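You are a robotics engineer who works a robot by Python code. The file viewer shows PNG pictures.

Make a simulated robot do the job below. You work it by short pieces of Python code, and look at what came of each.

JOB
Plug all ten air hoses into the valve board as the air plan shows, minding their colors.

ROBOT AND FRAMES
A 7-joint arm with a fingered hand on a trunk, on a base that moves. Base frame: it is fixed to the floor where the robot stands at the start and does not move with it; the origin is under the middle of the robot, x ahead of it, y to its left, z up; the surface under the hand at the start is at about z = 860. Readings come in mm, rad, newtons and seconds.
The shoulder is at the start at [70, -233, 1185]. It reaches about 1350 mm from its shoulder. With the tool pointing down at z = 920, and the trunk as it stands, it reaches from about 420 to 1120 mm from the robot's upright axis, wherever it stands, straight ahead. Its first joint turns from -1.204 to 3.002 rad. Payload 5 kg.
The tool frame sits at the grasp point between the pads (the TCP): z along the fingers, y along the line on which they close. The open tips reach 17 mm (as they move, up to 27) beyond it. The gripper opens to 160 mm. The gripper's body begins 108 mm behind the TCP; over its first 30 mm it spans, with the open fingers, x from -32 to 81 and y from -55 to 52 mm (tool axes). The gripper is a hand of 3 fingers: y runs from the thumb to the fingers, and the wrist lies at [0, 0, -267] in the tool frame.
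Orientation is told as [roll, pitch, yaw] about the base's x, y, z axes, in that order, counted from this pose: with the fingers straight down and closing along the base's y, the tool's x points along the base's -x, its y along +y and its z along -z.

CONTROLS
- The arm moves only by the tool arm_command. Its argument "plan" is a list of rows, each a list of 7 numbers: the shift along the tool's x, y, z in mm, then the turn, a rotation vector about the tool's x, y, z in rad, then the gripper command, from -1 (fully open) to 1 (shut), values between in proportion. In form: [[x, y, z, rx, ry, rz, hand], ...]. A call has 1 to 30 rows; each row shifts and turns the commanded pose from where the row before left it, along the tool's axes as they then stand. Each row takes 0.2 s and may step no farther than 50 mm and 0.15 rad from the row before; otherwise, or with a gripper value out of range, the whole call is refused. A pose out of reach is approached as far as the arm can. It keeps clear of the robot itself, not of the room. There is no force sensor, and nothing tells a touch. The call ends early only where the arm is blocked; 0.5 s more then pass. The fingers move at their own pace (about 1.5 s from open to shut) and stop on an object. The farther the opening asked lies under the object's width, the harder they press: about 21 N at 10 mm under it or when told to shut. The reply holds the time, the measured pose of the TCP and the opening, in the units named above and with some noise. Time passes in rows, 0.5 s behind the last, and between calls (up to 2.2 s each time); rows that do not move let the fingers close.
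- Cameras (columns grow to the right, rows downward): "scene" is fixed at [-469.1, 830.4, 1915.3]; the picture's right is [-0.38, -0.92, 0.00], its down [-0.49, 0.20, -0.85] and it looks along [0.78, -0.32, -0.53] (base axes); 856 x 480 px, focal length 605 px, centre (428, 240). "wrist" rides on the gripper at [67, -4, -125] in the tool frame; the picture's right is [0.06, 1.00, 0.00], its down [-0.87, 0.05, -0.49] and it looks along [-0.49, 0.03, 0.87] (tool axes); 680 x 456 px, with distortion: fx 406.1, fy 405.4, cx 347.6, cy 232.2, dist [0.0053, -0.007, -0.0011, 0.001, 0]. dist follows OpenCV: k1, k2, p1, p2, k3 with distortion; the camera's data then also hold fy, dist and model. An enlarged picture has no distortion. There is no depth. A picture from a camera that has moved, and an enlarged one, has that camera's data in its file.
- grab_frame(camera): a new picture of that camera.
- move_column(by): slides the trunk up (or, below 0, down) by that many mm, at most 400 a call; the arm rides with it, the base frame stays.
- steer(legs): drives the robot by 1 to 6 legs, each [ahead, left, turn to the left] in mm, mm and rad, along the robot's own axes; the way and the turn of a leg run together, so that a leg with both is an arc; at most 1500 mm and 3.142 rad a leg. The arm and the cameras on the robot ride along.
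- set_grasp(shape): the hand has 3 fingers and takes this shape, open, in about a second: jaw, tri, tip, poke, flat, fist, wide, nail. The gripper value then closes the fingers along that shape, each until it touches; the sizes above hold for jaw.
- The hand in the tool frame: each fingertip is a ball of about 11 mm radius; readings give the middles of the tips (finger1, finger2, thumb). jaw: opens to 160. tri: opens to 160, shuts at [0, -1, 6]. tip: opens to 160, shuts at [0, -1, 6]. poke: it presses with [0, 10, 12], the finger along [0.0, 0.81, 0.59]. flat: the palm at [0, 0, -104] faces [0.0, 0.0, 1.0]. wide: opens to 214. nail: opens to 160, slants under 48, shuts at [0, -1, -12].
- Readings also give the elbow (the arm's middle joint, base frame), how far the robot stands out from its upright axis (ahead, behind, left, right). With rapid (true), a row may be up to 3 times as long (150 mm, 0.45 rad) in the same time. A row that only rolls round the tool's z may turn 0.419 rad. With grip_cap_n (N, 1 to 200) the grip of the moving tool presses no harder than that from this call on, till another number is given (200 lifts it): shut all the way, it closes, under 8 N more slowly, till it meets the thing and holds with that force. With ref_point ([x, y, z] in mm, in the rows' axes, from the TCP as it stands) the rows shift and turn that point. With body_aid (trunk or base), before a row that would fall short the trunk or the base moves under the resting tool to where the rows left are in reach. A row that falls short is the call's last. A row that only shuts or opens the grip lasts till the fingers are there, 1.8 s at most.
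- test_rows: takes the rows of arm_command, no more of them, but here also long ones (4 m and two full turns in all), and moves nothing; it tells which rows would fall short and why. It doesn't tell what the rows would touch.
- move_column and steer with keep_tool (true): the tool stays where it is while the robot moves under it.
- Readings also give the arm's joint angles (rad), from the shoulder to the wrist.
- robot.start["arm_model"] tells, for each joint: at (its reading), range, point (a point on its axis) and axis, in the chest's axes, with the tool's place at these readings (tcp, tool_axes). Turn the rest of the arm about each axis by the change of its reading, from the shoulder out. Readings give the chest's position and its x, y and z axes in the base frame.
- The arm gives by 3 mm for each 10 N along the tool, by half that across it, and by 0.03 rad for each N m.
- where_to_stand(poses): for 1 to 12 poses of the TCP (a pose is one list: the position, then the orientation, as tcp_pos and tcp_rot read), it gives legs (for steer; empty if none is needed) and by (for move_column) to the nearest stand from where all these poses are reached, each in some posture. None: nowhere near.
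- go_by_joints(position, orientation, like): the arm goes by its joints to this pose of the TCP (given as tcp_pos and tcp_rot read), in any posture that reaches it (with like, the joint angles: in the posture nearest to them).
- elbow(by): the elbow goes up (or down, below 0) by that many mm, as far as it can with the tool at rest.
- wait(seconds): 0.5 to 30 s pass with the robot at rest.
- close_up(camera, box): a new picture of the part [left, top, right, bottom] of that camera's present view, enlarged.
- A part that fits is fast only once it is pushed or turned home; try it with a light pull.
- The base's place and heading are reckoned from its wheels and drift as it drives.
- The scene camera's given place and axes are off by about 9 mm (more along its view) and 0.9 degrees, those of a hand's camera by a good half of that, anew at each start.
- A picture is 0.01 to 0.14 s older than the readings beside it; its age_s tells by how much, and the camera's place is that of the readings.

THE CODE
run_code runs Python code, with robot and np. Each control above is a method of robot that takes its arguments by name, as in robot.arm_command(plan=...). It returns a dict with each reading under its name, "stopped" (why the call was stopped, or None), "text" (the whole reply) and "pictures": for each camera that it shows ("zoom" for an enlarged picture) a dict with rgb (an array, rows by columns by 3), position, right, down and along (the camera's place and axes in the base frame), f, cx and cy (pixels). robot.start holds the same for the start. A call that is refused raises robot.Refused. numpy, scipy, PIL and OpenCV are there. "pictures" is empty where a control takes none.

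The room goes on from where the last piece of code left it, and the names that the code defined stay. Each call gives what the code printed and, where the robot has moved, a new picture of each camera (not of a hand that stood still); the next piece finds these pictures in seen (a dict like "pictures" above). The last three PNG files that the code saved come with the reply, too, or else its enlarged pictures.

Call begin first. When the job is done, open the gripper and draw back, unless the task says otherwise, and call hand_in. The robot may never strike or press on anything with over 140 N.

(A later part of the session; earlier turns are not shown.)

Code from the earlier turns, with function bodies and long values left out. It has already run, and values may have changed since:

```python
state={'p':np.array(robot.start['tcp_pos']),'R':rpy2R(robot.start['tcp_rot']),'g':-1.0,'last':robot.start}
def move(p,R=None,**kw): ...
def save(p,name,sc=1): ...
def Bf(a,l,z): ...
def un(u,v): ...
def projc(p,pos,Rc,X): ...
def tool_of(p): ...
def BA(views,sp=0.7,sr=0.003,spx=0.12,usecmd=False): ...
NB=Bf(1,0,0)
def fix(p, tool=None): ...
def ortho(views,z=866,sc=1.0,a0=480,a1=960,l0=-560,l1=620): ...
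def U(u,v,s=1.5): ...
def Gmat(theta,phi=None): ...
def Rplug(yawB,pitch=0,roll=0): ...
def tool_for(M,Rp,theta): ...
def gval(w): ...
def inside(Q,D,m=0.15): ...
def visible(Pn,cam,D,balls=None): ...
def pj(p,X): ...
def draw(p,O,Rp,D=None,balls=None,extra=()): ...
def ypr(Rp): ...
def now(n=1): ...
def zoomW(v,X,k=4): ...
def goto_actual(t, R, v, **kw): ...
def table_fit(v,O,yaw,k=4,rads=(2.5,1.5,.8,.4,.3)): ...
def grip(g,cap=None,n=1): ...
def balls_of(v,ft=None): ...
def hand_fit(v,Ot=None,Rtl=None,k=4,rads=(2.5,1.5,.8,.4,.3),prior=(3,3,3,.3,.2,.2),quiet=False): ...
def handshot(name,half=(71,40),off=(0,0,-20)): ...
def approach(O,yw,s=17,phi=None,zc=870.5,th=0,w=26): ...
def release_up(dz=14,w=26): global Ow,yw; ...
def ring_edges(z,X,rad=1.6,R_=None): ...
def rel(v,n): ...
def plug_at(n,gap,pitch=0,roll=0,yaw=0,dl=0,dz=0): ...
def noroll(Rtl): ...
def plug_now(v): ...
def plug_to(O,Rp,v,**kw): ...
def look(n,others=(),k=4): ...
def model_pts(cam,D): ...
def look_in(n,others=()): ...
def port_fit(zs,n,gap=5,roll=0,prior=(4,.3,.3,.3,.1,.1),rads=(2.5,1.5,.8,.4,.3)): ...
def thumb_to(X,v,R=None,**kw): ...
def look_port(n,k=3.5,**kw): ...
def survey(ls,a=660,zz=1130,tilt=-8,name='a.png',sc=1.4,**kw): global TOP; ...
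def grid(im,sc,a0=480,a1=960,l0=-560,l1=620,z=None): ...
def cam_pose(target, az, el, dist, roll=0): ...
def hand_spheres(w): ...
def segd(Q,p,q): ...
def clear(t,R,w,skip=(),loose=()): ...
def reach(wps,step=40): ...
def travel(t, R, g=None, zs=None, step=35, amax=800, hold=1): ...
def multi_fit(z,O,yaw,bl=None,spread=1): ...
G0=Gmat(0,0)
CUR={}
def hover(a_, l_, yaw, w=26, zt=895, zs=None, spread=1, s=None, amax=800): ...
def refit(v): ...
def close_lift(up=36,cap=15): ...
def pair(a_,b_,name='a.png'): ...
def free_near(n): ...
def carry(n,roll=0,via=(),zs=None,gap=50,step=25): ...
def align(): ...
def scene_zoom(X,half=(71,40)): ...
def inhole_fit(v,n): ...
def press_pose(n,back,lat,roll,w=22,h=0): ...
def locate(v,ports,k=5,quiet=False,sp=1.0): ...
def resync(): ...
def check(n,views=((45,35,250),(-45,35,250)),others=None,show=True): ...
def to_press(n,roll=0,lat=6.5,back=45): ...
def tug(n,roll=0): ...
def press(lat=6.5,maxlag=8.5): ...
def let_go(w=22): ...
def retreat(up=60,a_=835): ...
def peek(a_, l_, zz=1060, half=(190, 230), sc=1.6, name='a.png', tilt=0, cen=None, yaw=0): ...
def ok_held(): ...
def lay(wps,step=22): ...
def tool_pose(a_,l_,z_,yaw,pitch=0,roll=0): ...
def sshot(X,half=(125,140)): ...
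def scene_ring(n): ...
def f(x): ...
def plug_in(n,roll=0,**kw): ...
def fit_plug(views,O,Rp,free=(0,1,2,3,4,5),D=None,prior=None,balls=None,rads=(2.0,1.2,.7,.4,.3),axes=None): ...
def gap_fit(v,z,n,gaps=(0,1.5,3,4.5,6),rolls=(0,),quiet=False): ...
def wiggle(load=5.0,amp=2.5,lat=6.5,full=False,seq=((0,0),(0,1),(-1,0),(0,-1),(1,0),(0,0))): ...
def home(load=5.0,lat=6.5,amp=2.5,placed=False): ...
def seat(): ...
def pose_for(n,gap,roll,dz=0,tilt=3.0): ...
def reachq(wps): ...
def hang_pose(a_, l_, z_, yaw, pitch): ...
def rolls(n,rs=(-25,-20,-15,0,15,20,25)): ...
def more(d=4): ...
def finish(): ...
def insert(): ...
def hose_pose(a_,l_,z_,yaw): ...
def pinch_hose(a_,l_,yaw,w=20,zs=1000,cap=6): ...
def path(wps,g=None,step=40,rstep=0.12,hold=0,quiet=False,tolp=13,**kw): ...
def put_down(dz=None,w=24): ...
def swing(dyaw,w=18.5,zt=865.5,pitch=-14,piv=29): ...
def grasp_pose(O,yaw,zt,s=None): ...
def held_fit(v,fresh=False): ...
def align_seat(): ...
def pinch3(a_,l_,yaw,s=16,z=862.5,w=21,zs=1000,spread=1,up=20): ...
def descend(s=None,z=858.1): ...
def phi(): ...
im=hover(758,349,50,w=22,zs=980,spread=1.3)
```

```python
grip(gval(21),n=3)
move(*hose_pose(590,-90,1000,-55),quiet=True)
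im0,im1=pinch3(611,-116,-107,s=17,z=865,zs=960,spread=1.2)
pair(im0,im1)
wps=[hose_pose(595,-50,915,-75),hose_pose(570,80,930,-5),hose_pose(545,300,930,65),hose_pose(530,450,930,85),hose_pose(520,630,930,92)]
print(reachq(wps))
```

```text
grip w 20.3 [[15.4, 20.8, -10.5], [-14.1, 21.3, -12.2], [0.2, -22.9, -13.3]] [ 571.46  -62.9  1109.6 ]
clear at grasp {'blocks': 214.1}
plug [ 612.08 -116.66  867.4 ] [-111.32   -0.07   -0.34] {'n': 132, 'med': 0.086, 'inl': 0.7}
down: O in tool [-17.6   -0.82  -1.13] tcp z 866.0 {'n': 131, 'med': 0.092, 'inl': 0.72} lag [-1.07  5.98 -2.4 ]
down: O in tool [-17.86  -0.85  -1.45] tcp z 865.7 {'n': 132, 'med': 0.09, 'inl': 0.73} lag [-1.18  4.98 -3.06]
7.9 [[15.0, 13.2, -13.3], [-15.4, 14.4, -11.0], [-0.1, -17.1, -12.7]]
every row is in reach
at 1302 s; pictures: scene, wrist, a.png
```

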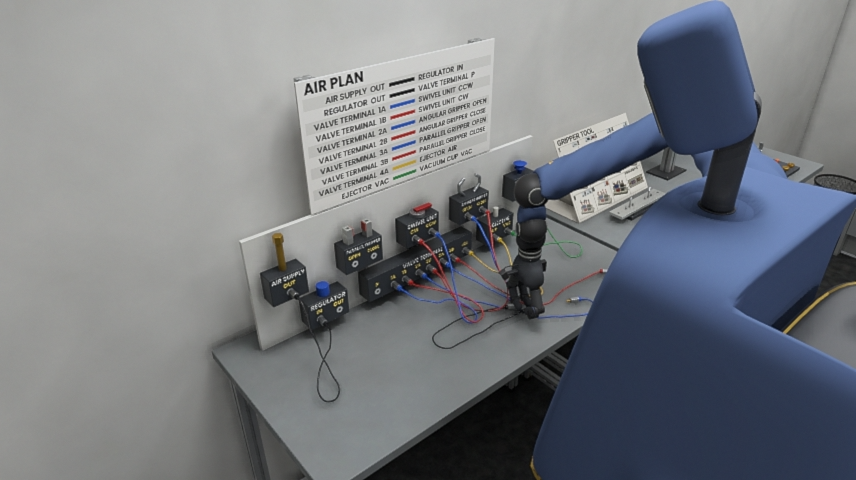

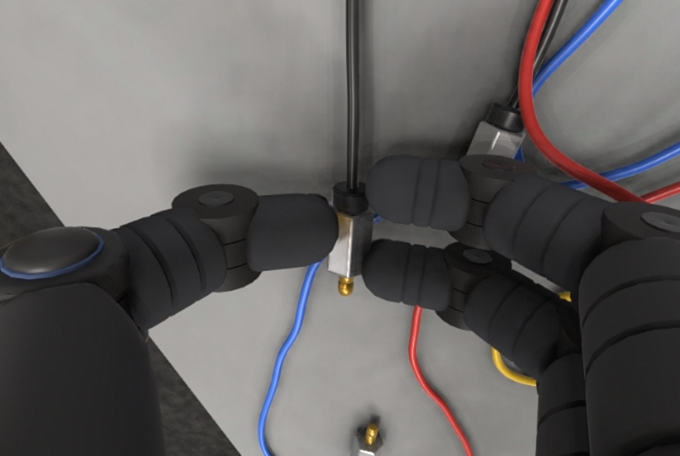

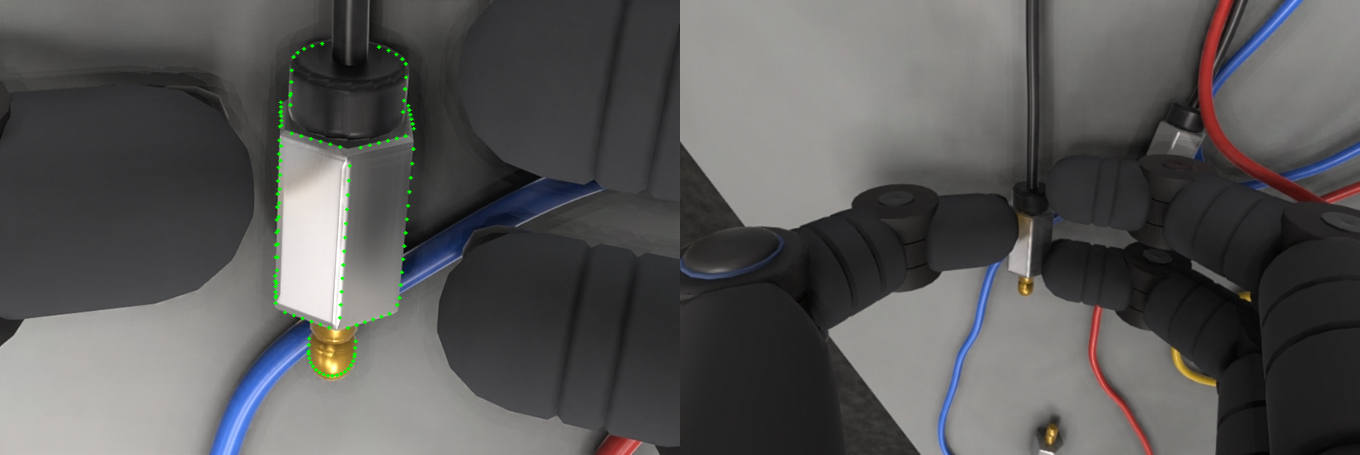

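```python
wps=[hose_pose(590,-70,990,-100),hose_pose(560,130,1060,-70),hose_pose(535,350,1040,-35),hose_pose(525,450,1020,-20)]
print(reachq(wps+[hose_pose(515,590,1010,-10)]))
path(wps,step=16,rstep=.1,hold=2,quiet=True)
save(sshot(Bf(680,0,880),(110,75)),'a.png')
```

```text
every row is in reach
at 1312 s; pictures: scene, wrist, a.png
```

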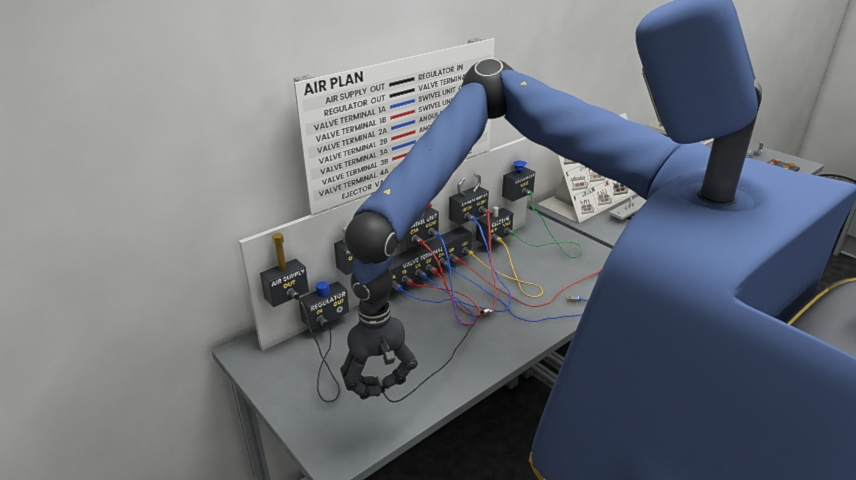

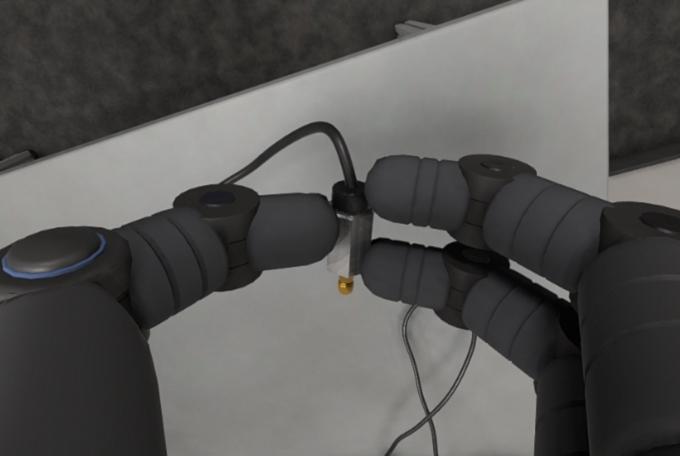

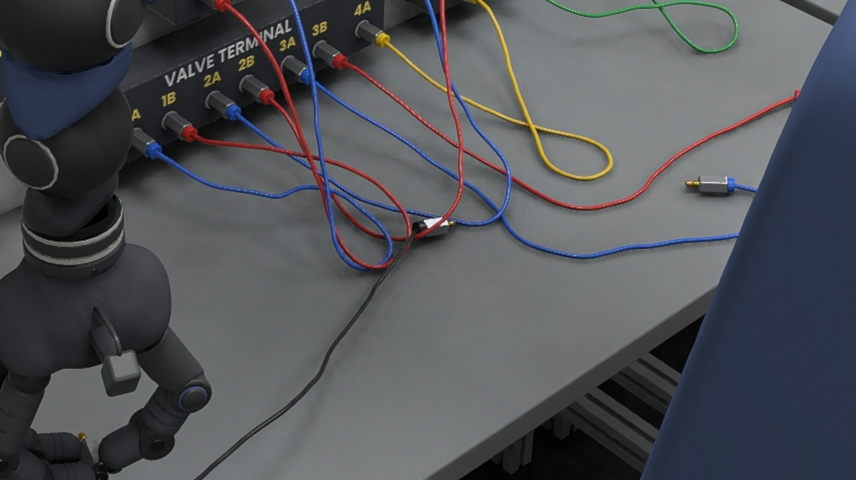

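```python
path([hose_pose(505,530,1020,-15)],step=10,rstep=.1,hold=2,quiet=True);a_=sshot(Bf(680,40,880),(90,60))
path([hose_pose(495,610,1010,-10)],step=10,rstep=.1,hold=2,quiet=True)
pair(a_,sshot(Bf(680,40,880),(90,60)))
```

```text
at 1318 s; pictures: scene, wrist, a.png
```

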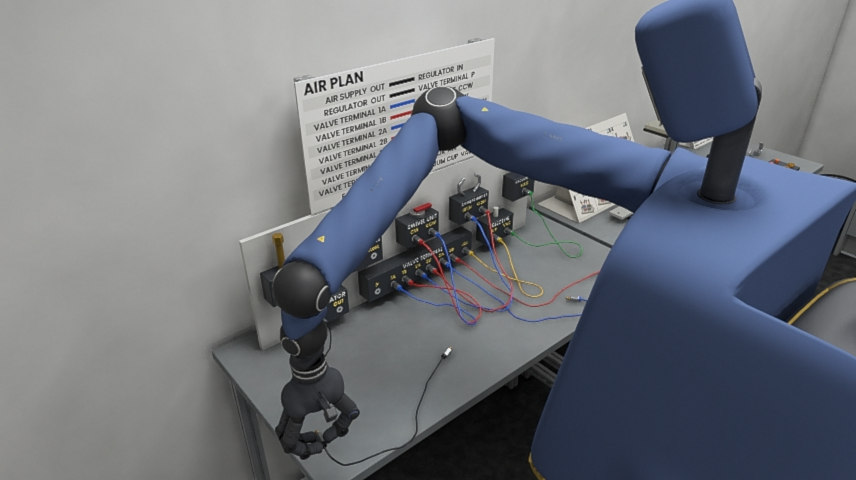

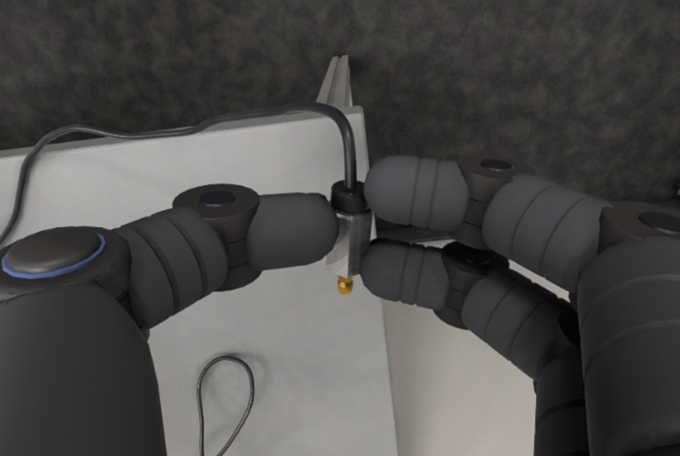

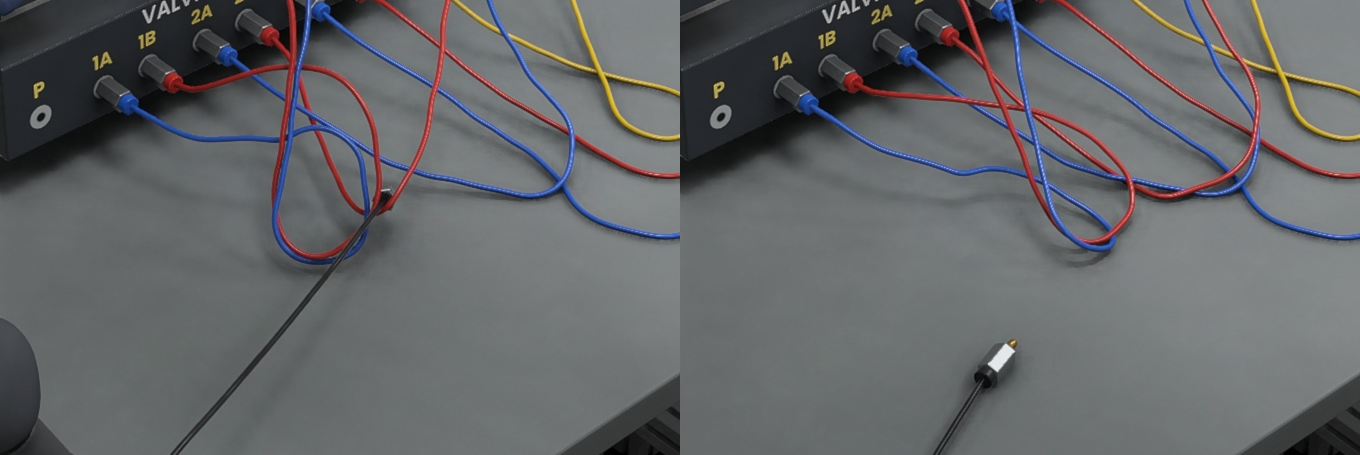

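```python
path([hose_pose(570,500,1000,-15),hose_pose(680,370,950,-25),hose_pose(775,300,885,-25)],step=14,rstep=.1,hold=1,quiet=True);put_down(w=22)
v=peek(600,290,zz=1110,half=(190,240),cen=680,sc=1.7)
```

```text
at 1333 s; pictures: scene, wrist, a.png
```

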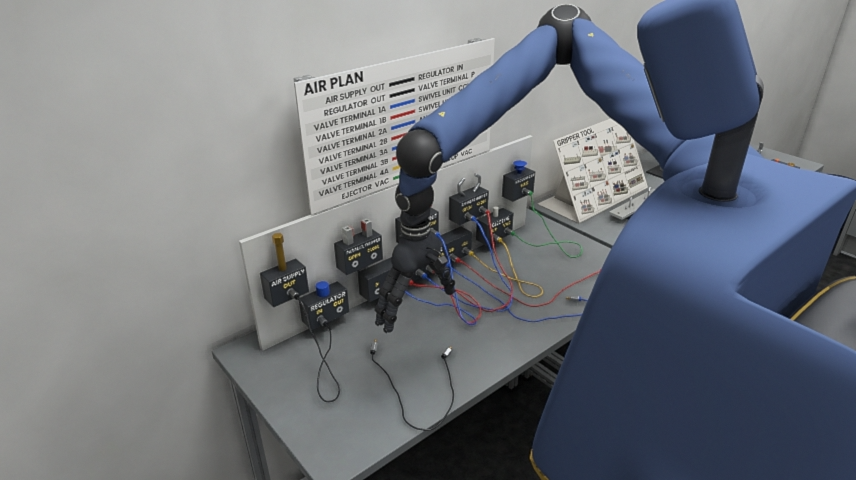

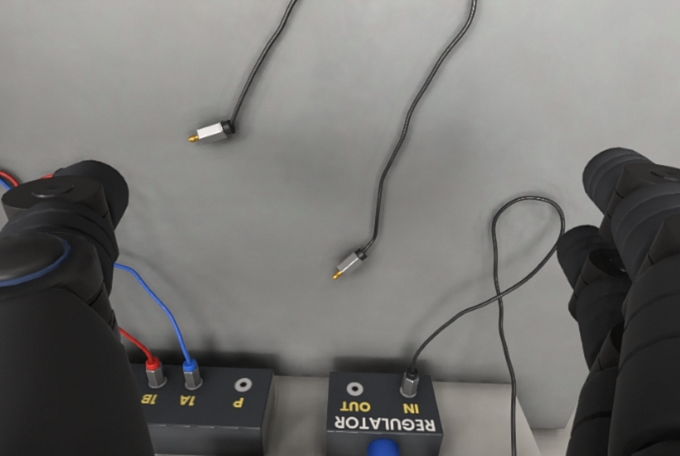

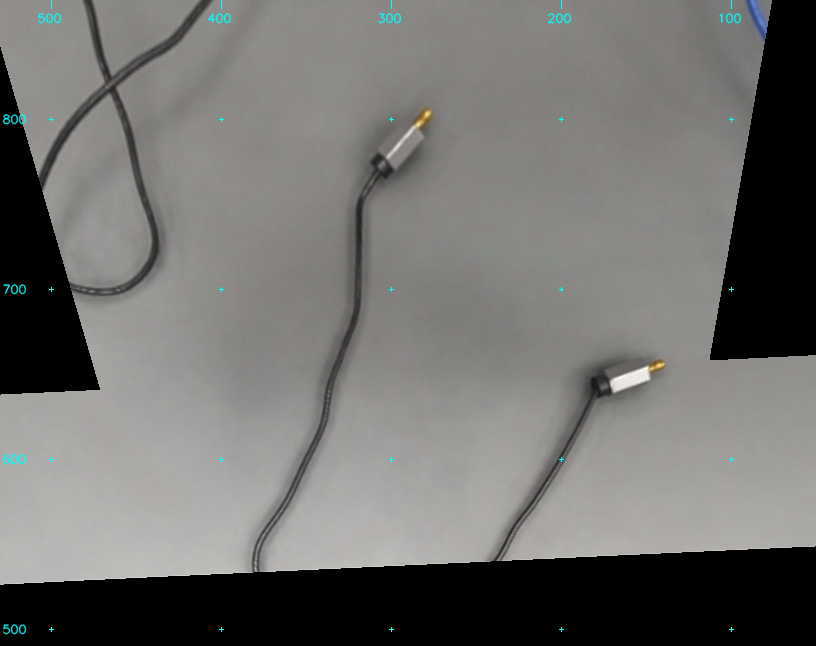

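```python
grip(gval(22),n=3)
im=hover(793,286,-42,w=22,zs=980,spread=1.3)
if CUR['q']['inl']>.55 and CUR['q']['n']>95:
    im0=descend();im1=close_lift(up=30);pair(im0,im1);print(ok_held())
    rolls('ROUT',(10,15,20))
else: save(im,'a.png')
```

```text
grip w 21.1 [[14.9, 21.7, -10.9], [-14.9, 20.9, -12.2], [-0.2, -23.9, -13.6]] [ 606.21  285.76 1108.4 ]
clear at grasp {'blocks': 71.2}
plug [794.67 282.69 867.4 ] [-47.34  -1.04  21.42] {'n': 96, 'med': 0.102, 'inl': 0.6}
down: O in tool [-25.73   0.76  -6.96] tcp z 860.0 {'n': 95, 'med': 0.117, 'inl': 0.57} lag [-2.91  3.71  2.19]
down: O in tool [-23.38  -1.94  -8.65] tcp z 858.0 {'n': 110, 'med': 0.166, 'inl': 0.46} lag [-3.52  4.66  2.67]
held O [-24.62  -0.49  -4.11] phi 3.8 lean 2.2 {'n': 54, 'med': 0.092, 'inl': 0.63} w 2.7
[[14.9, 5.2, -12.4], [-15.0, 14.3, -11.5], [-0.4, -15.7, -14.4]]
False
10 {'blocks': 2.0, 'RIN': 9.4} {'blocks': 2.0, 'RIN': 5.2} {'blocks': 22.4, 'RIN': 12.8}
15 {'blocks': 2.0, 'RIN': 13.0} {'blocks': 2.0, 'RIN': 9.6} {'blocks': 22.4, 'RIN': 14.8}
20 {'blocks': 2.0} {'blocks': 2.0, 'RIN': 14.0} {'blocks': 22.4}
at 1346 s; pictures: scene, wrist, a.png
```

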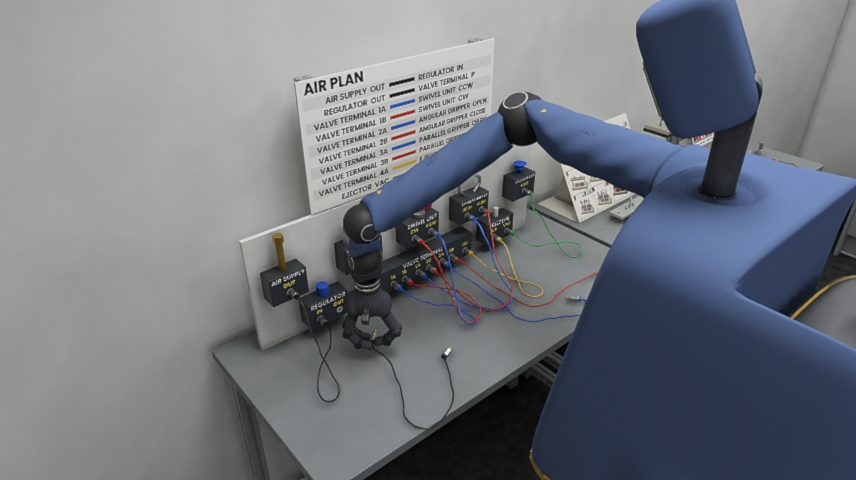

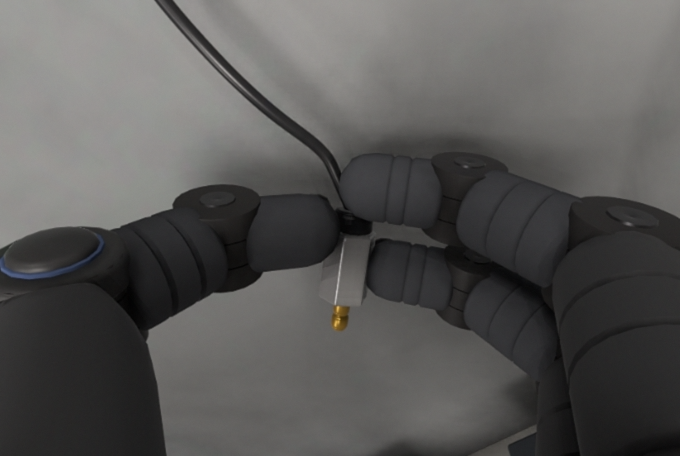

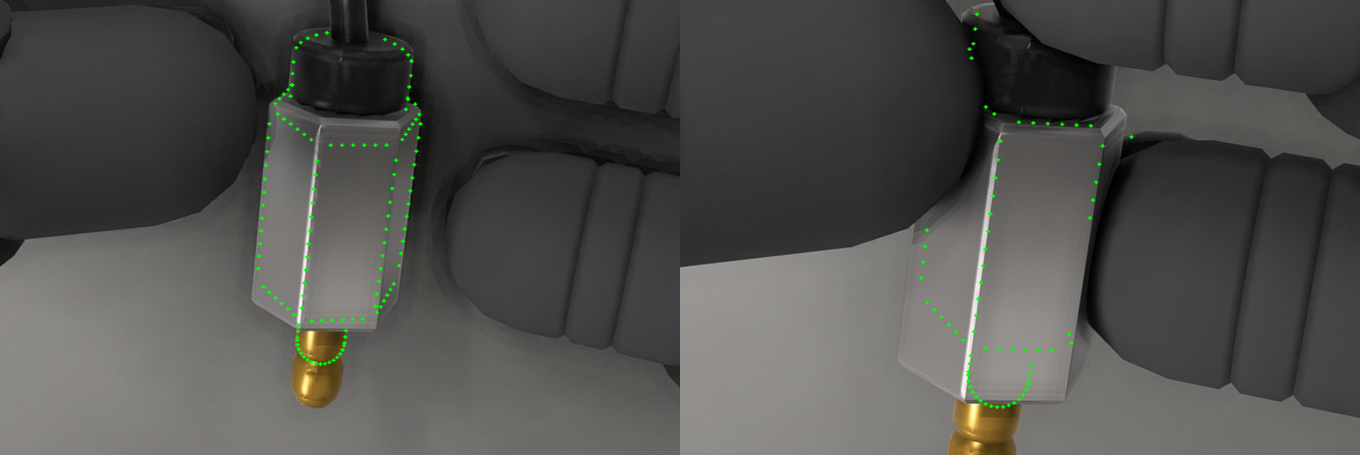

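```python
def hp(a_,l_,z_,yaw,pitch=0,roll=0): return Bf(a_,l_,z_),Rplug(yaw,pitch,roll)@G0.T
wps=[hp(730,300,900,-60,-15),hp(715,300,890,-70,-48)]
print([clear(*w,6) for w in wps],reachq(wps))
path(wps,step=12,rstep=.1,hold=3,quiet=True);a_=sshot(Bf(715,300,880),(45,30))
path([hp(755,285,880,-45,-15)],step=10,rstep=.1,hold=1,quiet=True)
v=now();t=v['t'].copy();t[2]=868;goto_actual(t,v['R'],v,step=6,hold=1,quiet=True)
r=robot.arm_command(plan=[[0,0,0,0,0,0,gval(26)]]*2,grip_cap_n=200);state.update(g=gval(26),last=r)
move(state['p']+[0,0,45],step=12,hold=1,quiet=True)
im=hover(775,263,-47,w=24,spread=1.6);pair(a_,im)
```

```text
[{'blocks': 101.5}, {'blocks': 85.5}] every row is in reach
clear at grasp {'blocks': 83.5}
plug [766.09 256.32 867.4 ] [-65.24  -3.56  21.33] {'n': 106, 'med': 0.148, 'inl': 0.51}
at 1356 s; pictures: scene, wrist, a.png
```

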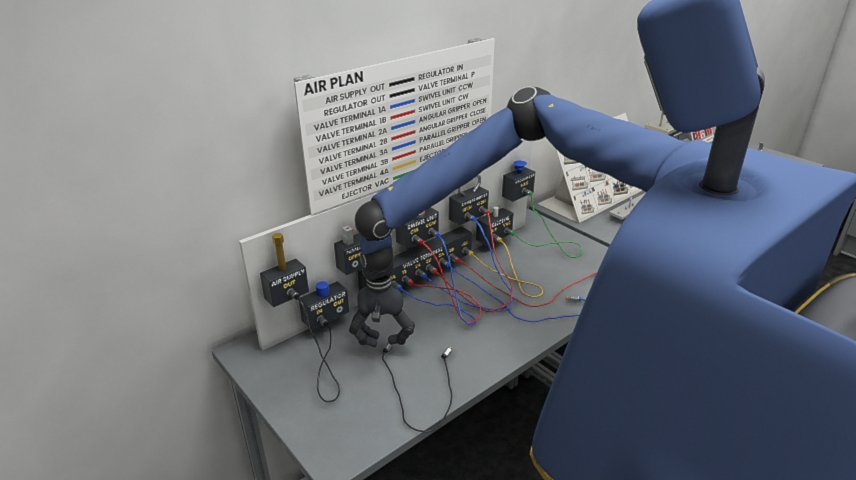

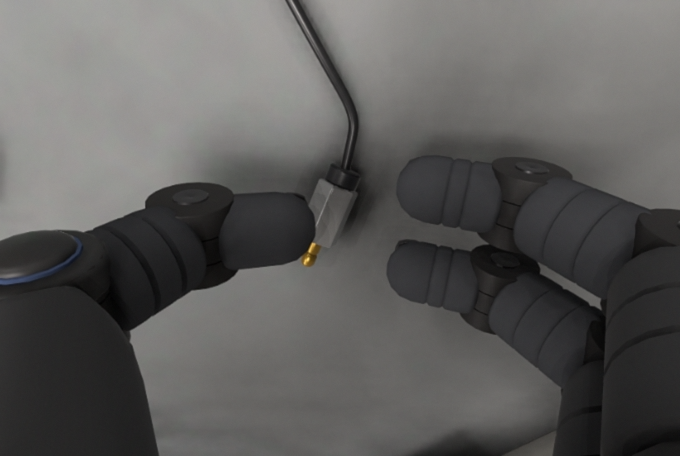

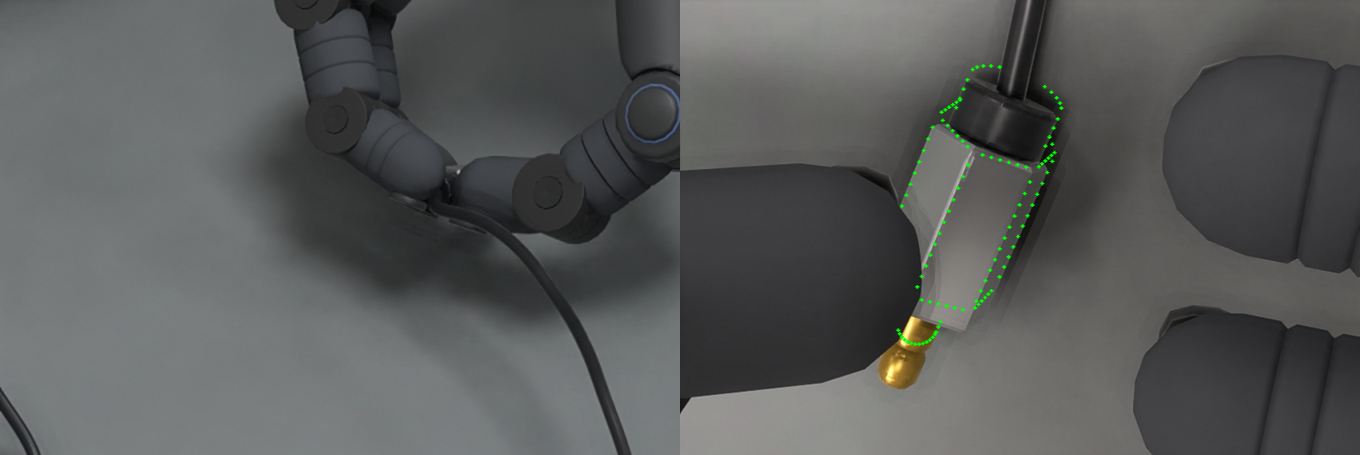

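```python
move(state['p']+[0,0,40],quiet=True)
im0,im1=pinch3(652,149,-72,s=15,zs=950,up=14,spread=1.3)
path([hose_pose(665,160,880,-40),hose_pose(690,155,878,-22)],step=8,rstep=.1,hold=1,quiet=True);put_down(w=22)
im=hover(706,146,-22,w=22,spread=1.4);pair(CUR['v']['rgb'],im)
```

```text
clear at grasp {'blocks': 183.3}
plug [653.12 152.24 867.4 ] [-70.4    0.02   1.55] {'n': 134, 'med': 0.1, 'inl': 0.75}
down: O in tool [-14.98  -0.98  -5.15] tcp z 862.0 {'n': 130, 'med': 0.079, 'inl': 0.78} lag [-3.28  3.9   1.4 ]
6.4 [[14.7, 12.8, -11.4], [-14.4, 13.0, -12.3], [0.7, -16.8, -12.9]]
clear at grasp {'blocks': 182.2}
plug [706.3  142.84 867.4 ] [-31.46  -0.11   3.16] {'n': 134, 'med': 0.076, 'inl': 0.69}
at 1371 s; pictures: scene, wrist, a.png
```

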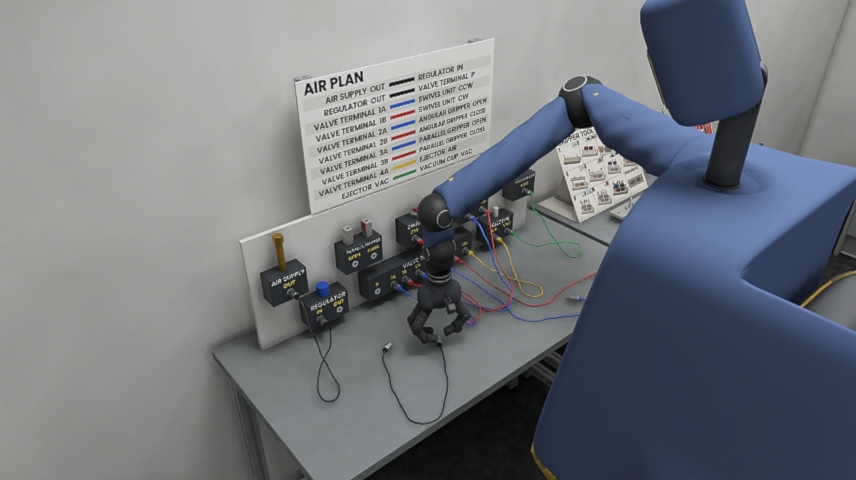

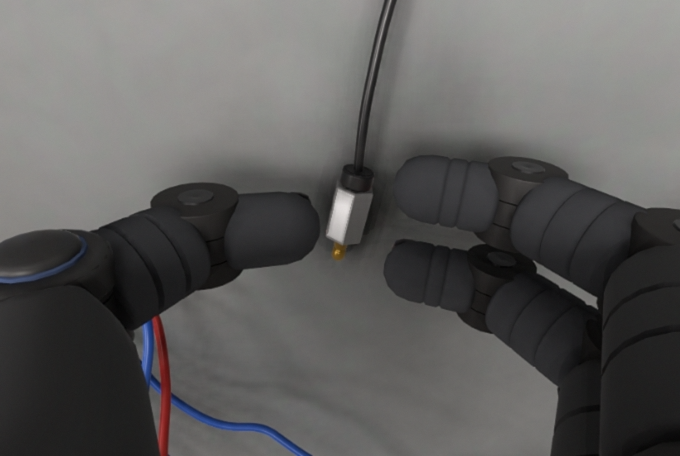

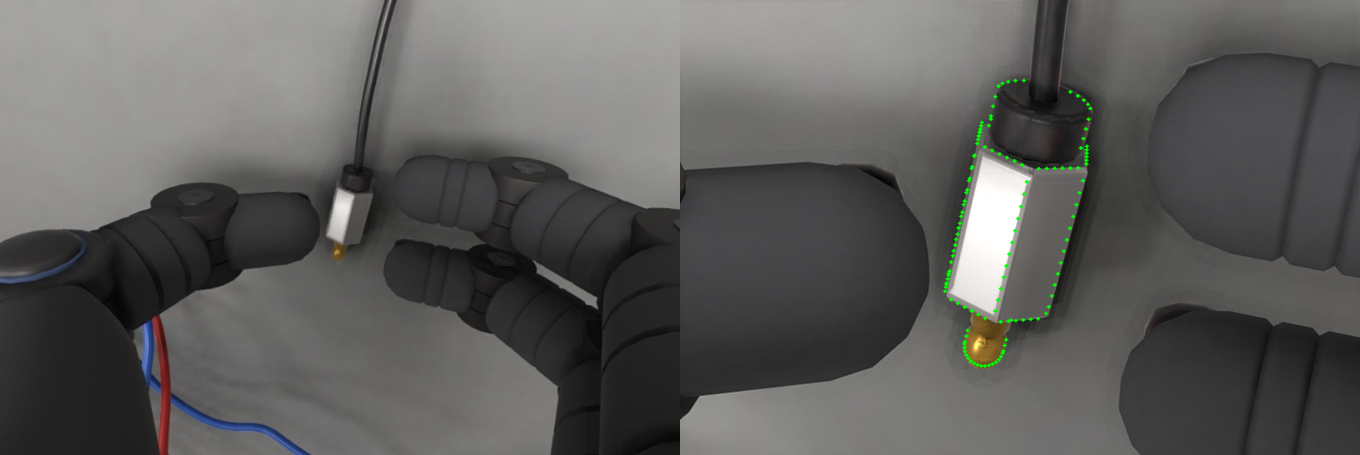

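```python
im0=descend();im1=close_lift(up=30);print(ok_held())
rolls('P',(-20,-15,-10))
if ok_held() and abs(phi())<9: plug_in('P',roll=-15,via=[tool_pose(740,175,945,-15)],zs=945,step=16)
else: pair(im0,im1)
```

```text
down: O in tool [-24.53  -0.95  -8.47] tcp z 858.3 {'n': 132, 'med': 0.067, 'inl': 0.81} lag [-3.72  3.47  0.17]
held O [-27.44  -1.46  -4.49] phi 2.6 lean -0.1 {'n': 81, 'med': 0.041, 'inl': 0.75} w 4.2
[[15.1, 6.7, -11.7], [-14.7, 14.6, -11.3], [0.1, -16.5, -13.1]]
True
-20 {'blocks': 2.6} {'blocks': 2.6, '1A': 14.2} {'blocks': 22.3}
-15 {'blocks': 2.6, '1A': 12.7} {'blocks': 2.6, '1A': 10.4} {'blocks': 22.3, '1A': 13.8}
-10 {'blocks': 2.6, '1A': 9.1} {'blocks': 2.6, '1A': 6.2} {'blocks': 22.3, '1A': 11.5}
clear at detent {'blocks': 2.6, '1A': 12.7} open {'blocks': 2.6, '1A': 10.4}
locate [('P', 90)] d [ 1.39  0.3  -0.83] [ 0.15 -0.5  -0.06] res 0.022
held O [-25.71  -1.63  -5.31] phi 3.3 lean 0.6 {'n': 77, 'med': 0.057, 'inl': 0.79} w 2.0
  tip-port [-46.22  -3.69   9.09] ypr [ -0.7    1.27 -15.52] tool tilt 1.6
held O [-24.99  -1.69  -6.14] phi 3.3 lean 0.6 {'n': 78, 'med': 0.056, 'inl': 0.92} w 2.0
  tip-port [-13.32  -0.93   2.97] ypr [  0.72   1.72 -15.04] tool tilt 2.5
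held O [-24.55  -1.73  -6.52] phi 3.2 lean 1.8 {'n': 79, 'med': 0.052, 'inl': 0.91} w 2.0
  tip-port [-4.79  0.3  -0.95] ypr [  0.56   0.55 -15.03] tool tilt 2.5
held O [-24.7   -1.75  -6.49] phi 3.5 lean 0.9 {'n': 79, 'med': 0.057, 'inl': 0.95} w 2.0
  tip-port [-2.56  0.22 -0.37] ypr [ -0.     2.2  -14.91] tool tilt 3.0
  hex front [-10.45   0.04  -0.  ] slid 1.0 {'n': 42, 'med': 0.069, 'inl': 0.81} lag [-2.2   3.82  2.9 ]
  hex front [-7.42  0.27  0.72] slid 2.0 {'n': 51, 'med': 0.037, 'inl': 0.84} lag [-1.71  3.36  2.22]
P hex front [-6.38  0.27  0.  ] ypr [ -0.68   3.65 -14.72] {'n': 110, 'med': 0.06, 'inl': 0.81}
before: gap 7.1 ball [-48.     6.41  -0.2 ]
  ball back/lag 42.1/3.2 37.8/1.7 end 37.5/4.8
P hex front [-1.02 -0.33  0.  ] ypr [  1.07   2.02 -16.99] {'n': 110, 'med': 0.073, 'inl': 0.78}
1.02
at 1397 s; pictures: scene, wrist, a.png
```

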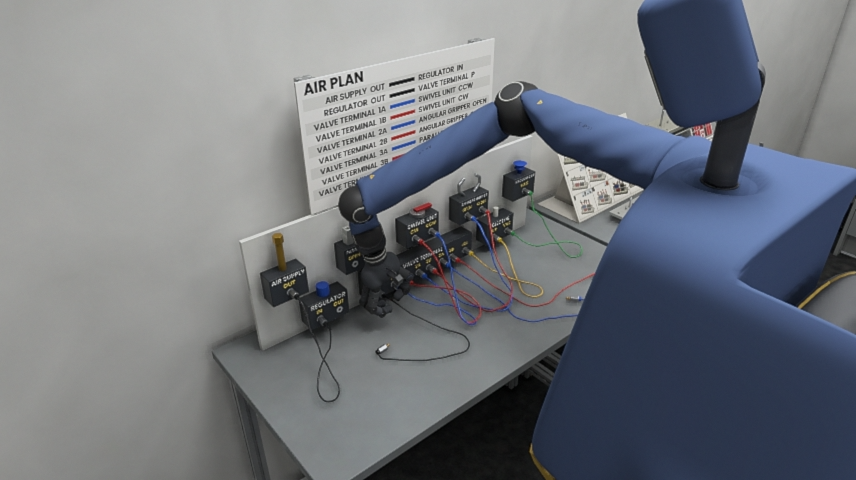

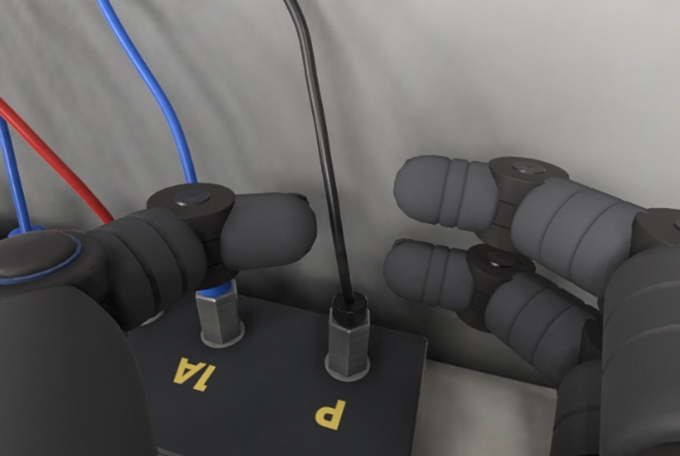

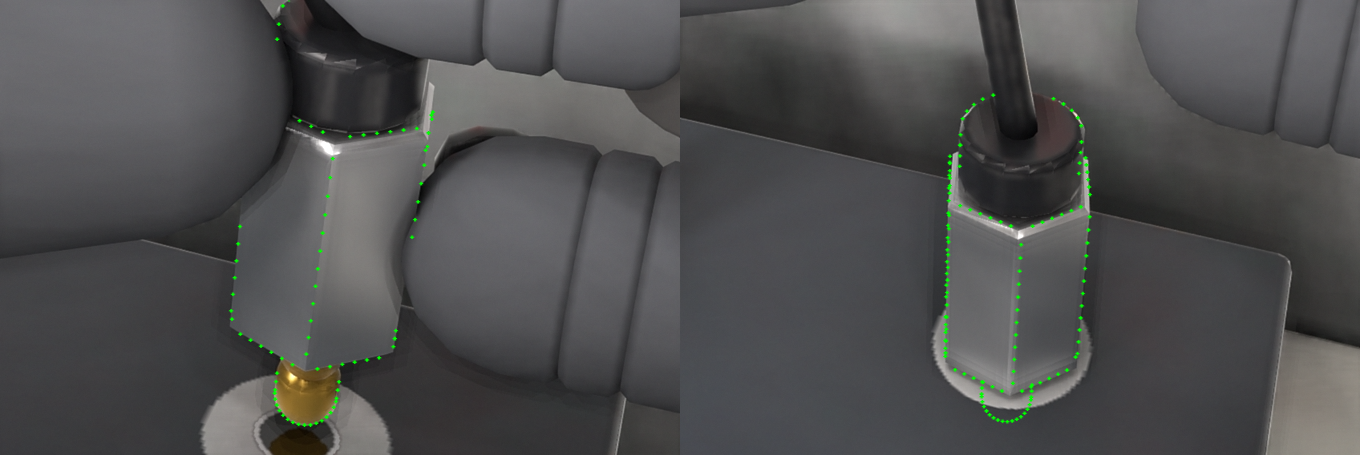

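```python
retreat(up=60,a_=810)
v=peek(660,260,zz=1060,half=(150,200),cen=740,sc=1.6)
kw=dict(a0=600,a1=885,l0=60,l1=440)
pair(grid(ortho([v],sc=1.6,**kw),1.6,**kw),sshot(Bf(760,290,870),(30,22)))
```

```text
at 1401 s; pictures: scene, wrist, a.png
```

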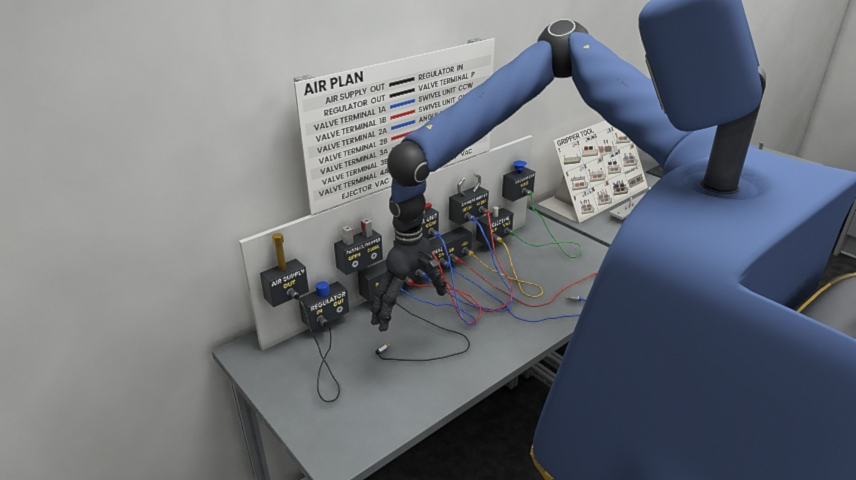

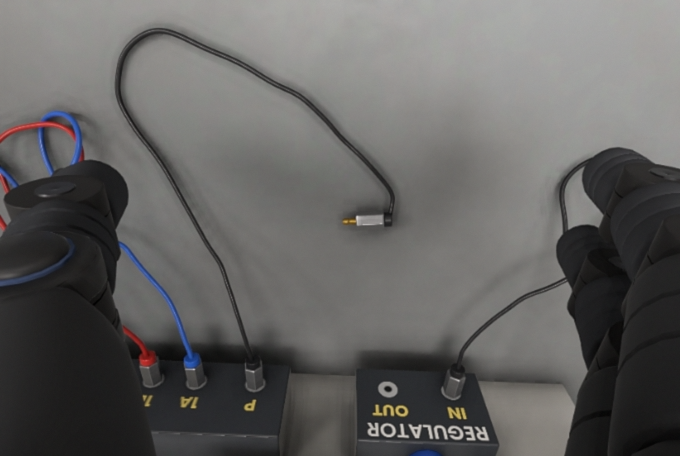

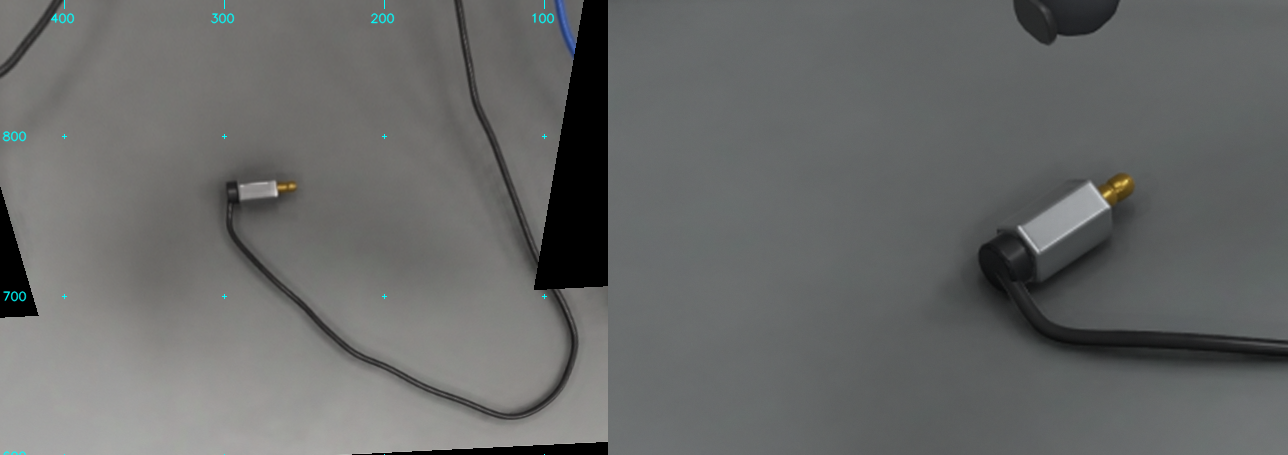

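```python
grip(gval(21),n=3)
move(*hose_pose(740,280,1000,-45),quiet=True)
im0,im1=pinch3(768,267,-87,s=14.5,zs=960,up=14,spread=1.3)
path([hose_pose(776,290,880,-45),hose_pose(783,297,878,3)],step=8,rstep=.1,hold=1,quiet=True);put_down(w=22)
im=hover(800,295,3,w=22,spread=1.4);pair(im0,im)
```

```text
grip w 22.0 [[14.7, 21.0, -11.7], [-14.5, 21.1, -12.9], [0.0, -23.4, -14.3]] [ 666.72  257.35 1058.4 ]
clear at grasp {'blocks': 64.1}
plug [767.94 268.53 867.4 ] [-83.73  -0.     0.97] {'n': 132, 'med': 0.083, 'inl': 0.73}
down: O in tool [-14.54  -0.5   -4.11] tcp z 863.0 {'n': 120, 'med': 0.068, 'inl': 0.73} lag [-2.55  3.82  3.42]
6.3 [[15.5, 12.2, -12.1], [-15.6, 13.6, -11.5], [-0.1, -16.7, -13.1]]
clear at grasp {'blocks': 96.7}
plug [802.54 293.59 867.4 ] [ 5.6   0.   -0.09] {'n': 118, 'med': 0.114, 'inl': 0.65}
at 1422 s; pictures: scene, wrist, a.png
```

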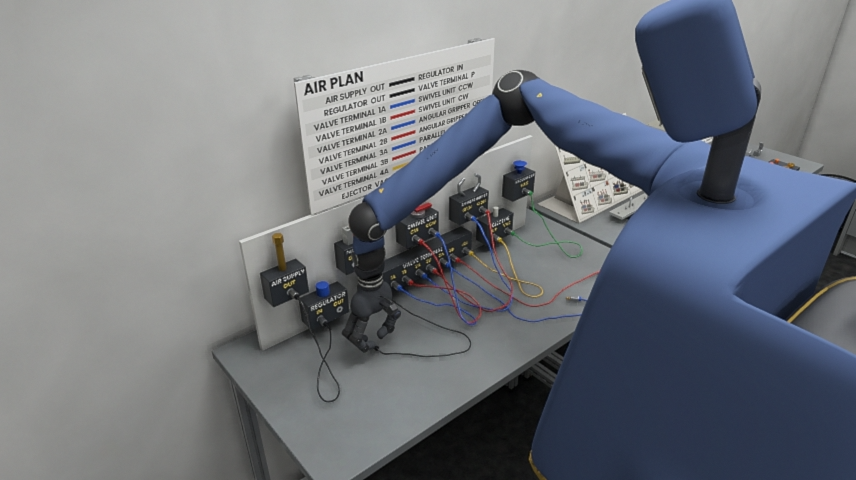

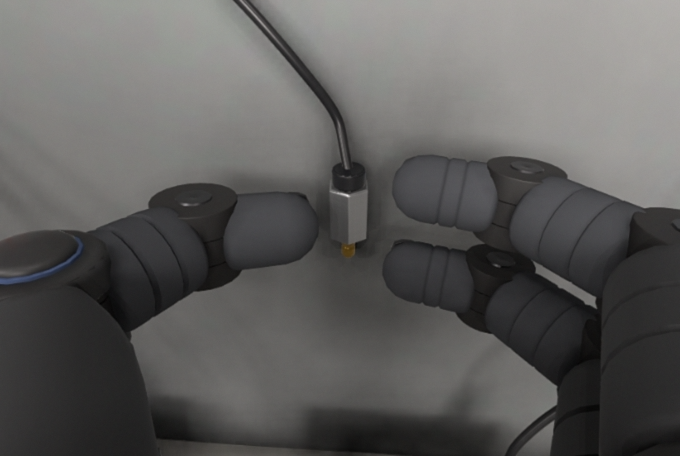

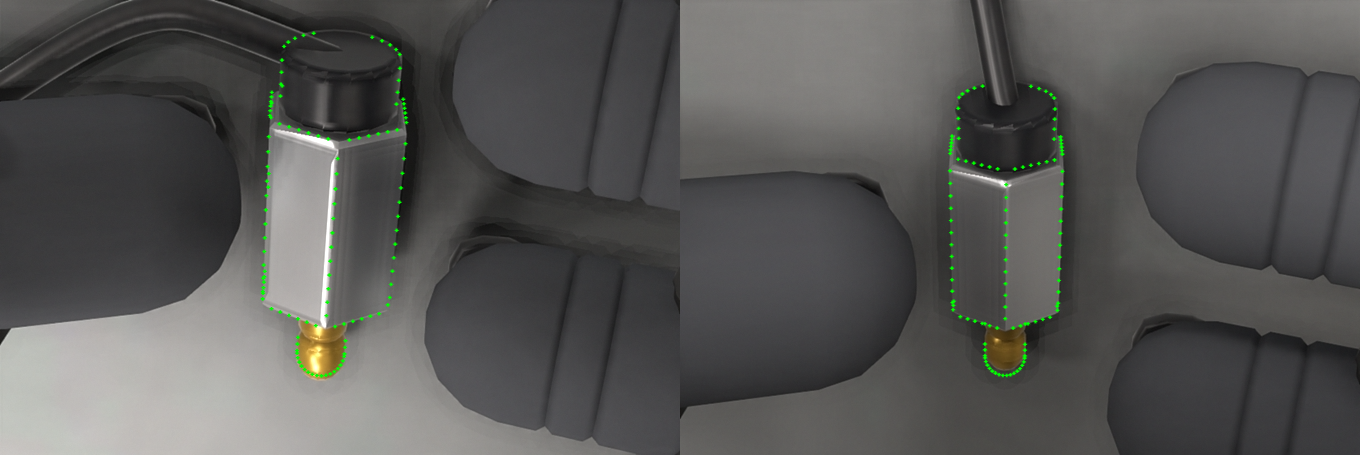

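```python
im0=descend();im1=close_lift(up=30);print(ok_held())
rolls('ROUT',(10,15,20))
if ok_held() and abs(phi())<14: plug_in('ROUT',roll=17,step=16)
else: pair(im0,im1)
```

```text
down: O in tool [-26.66  -1.31  -7.17] tcp z 859.8 {'n': 116, 'med': 0.091, 'inl': 0.66} lag [-3.22  3.11  2.86]
down: O in tool [-27.25  -1.67  -8.1 ] tcp z 858.9 {'n': 128, 'med': 0.105, 'inl': 0.63} lag [-1.55  3.43  2.25]
held O [-28.6   -3.65  -4.83] phi 24.1 lean 7.1 {'n': 85, 'med': 0.082, 'inl': 0.75} w 3.2
[[14.7, 2.9, -14.7], [-15.1, 16.5, -11.4], [0.0, -12.7, -15.7]]
True
10 {'blocks': 6.8, 'RIN': 13.7} {'blocks': 4.1, 'RIN': 10.4} {'blocks': 22.4, 'RIN': 12.8}
15 {'blocks': 5.3} {'blocks': 1.6, 'RIN': 13.3} {'blocks': 22.4, 'RIN': 14.8}
20 {'blocks': 3.4} {'blocks': -0.1} {'blocks': 22.4}
at 1428 s; pictures: scene, wrist, a.png
```

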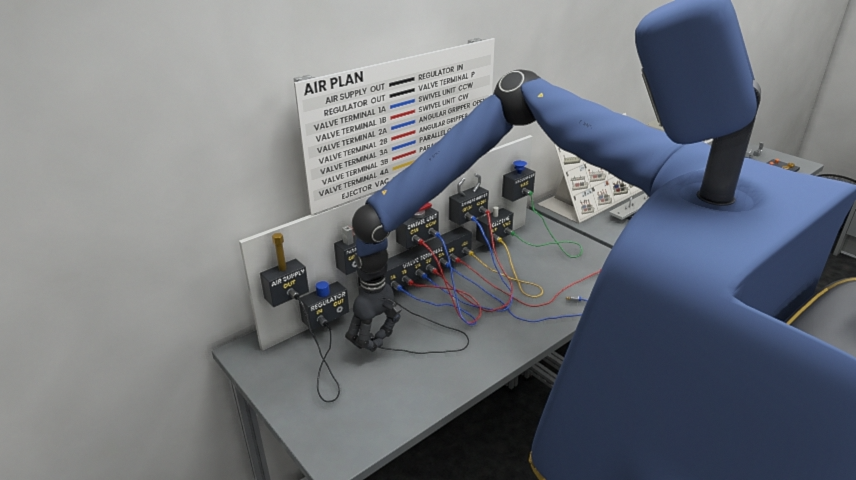

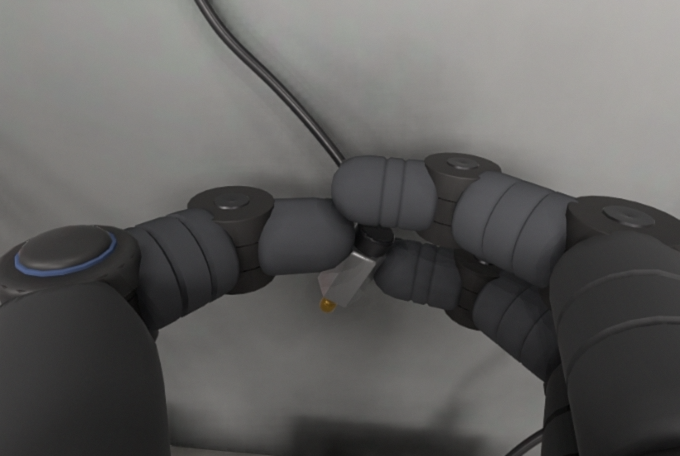

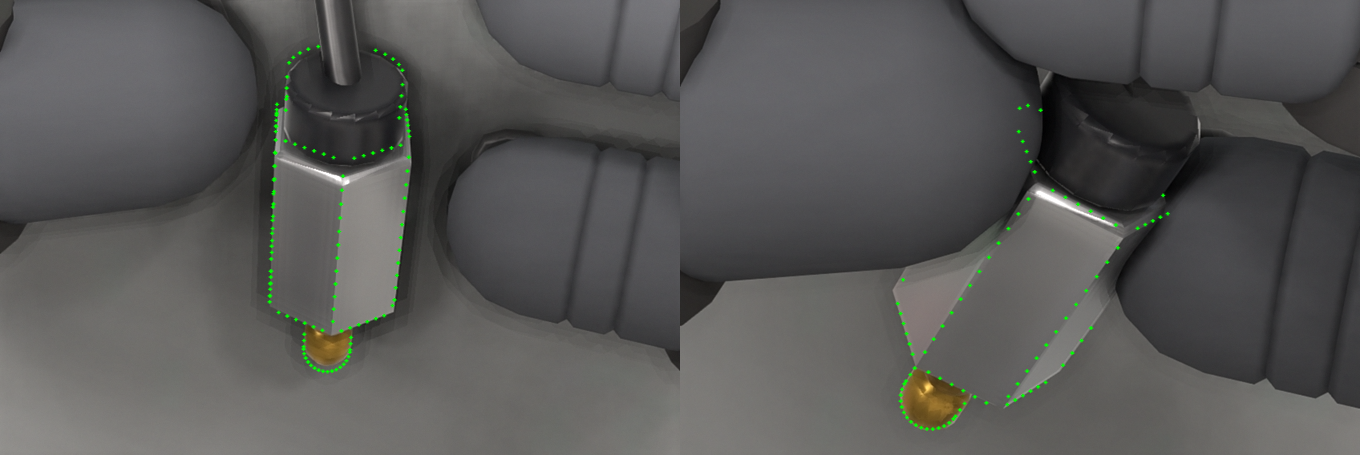

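```python
rolls('ROUT',(0,5))
im0=carry('ROUT',5,step=16)
if ok_held():
    im0=align()
    if ok_held() and np.hypot(*CUR['e'][1:])<2:
        im1=insert();print('lag0',CUR['lag0'],'gap',CUR['gap']);pair(im0,im1)
    else: save(im0,'a.png')
else: save(im0,'a.png')
```

```text
0 {'blocks': 7.0, 'RIN': 9.8} {'blocks': 7.0, 'RIN': 5.9} {'blocks': 22.4, 'RIN': 8.0}
5 {'blocks': 6.8, 'RIN': 11.5} {'blocks': 6.8, 'RIN': 7.9} {'blocks': 22.4, 'RIN': 10.8}
clear at detent {'blocks': 6.8, 'RIN': 11.5} open {'blocks': 6.8, 'RIN': 7.9}
locate [('ROUT', 90)] d [-0.29  0.29  0.1 ] [-0.03  0.1   0.  ] res 0.020
held O [-27.73  -3.71  -5.91] phi 24.1 lean 6.9 {'n': 84, 'med': 0.066, 'inl': 0.7} w 3.2
  tip-port [-47.26  -5.34   9.38] ypr [-0.25 -0.18  4.44] tool tilt 6.7
held O [-27.18  -3.72  -6.57] phi 23.9 lean 7.1 {'n': 83, 'med': 0.062, 'inl': 0.72} w 3.2
  tip-port [-12.75   0.01   0.69] ypr [ 0.48 -0.28  4.86] tool tilt 6.8
held O [-26.94  -3.74  -6.79] phi 23.9 lean 7.4 {'n': 82, 'med': 0.054, 'inl': 0.76} w 3.2
  tip-port [-4.01  0.46  0.33] ypr [-0.05 -0.25  5.29] tool tilt 7.2
  hex front [-8.98  0.05  0.33] slid 0.5 {'n': 59, 'med': 0.095, 'inl': 0.85} lag [-1.87  3.93  3.05]
  hex front [-5.97  0.12  0.13] slid 1.6 {'n': 57, 'med': 0.089, 'inl': 0.67} lag [-1.51  4.04  3.36]
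lag0 -3.49594759424104 gap 5.970920091840645
at 1435 s; pictures: scene, wrist, a.png
```

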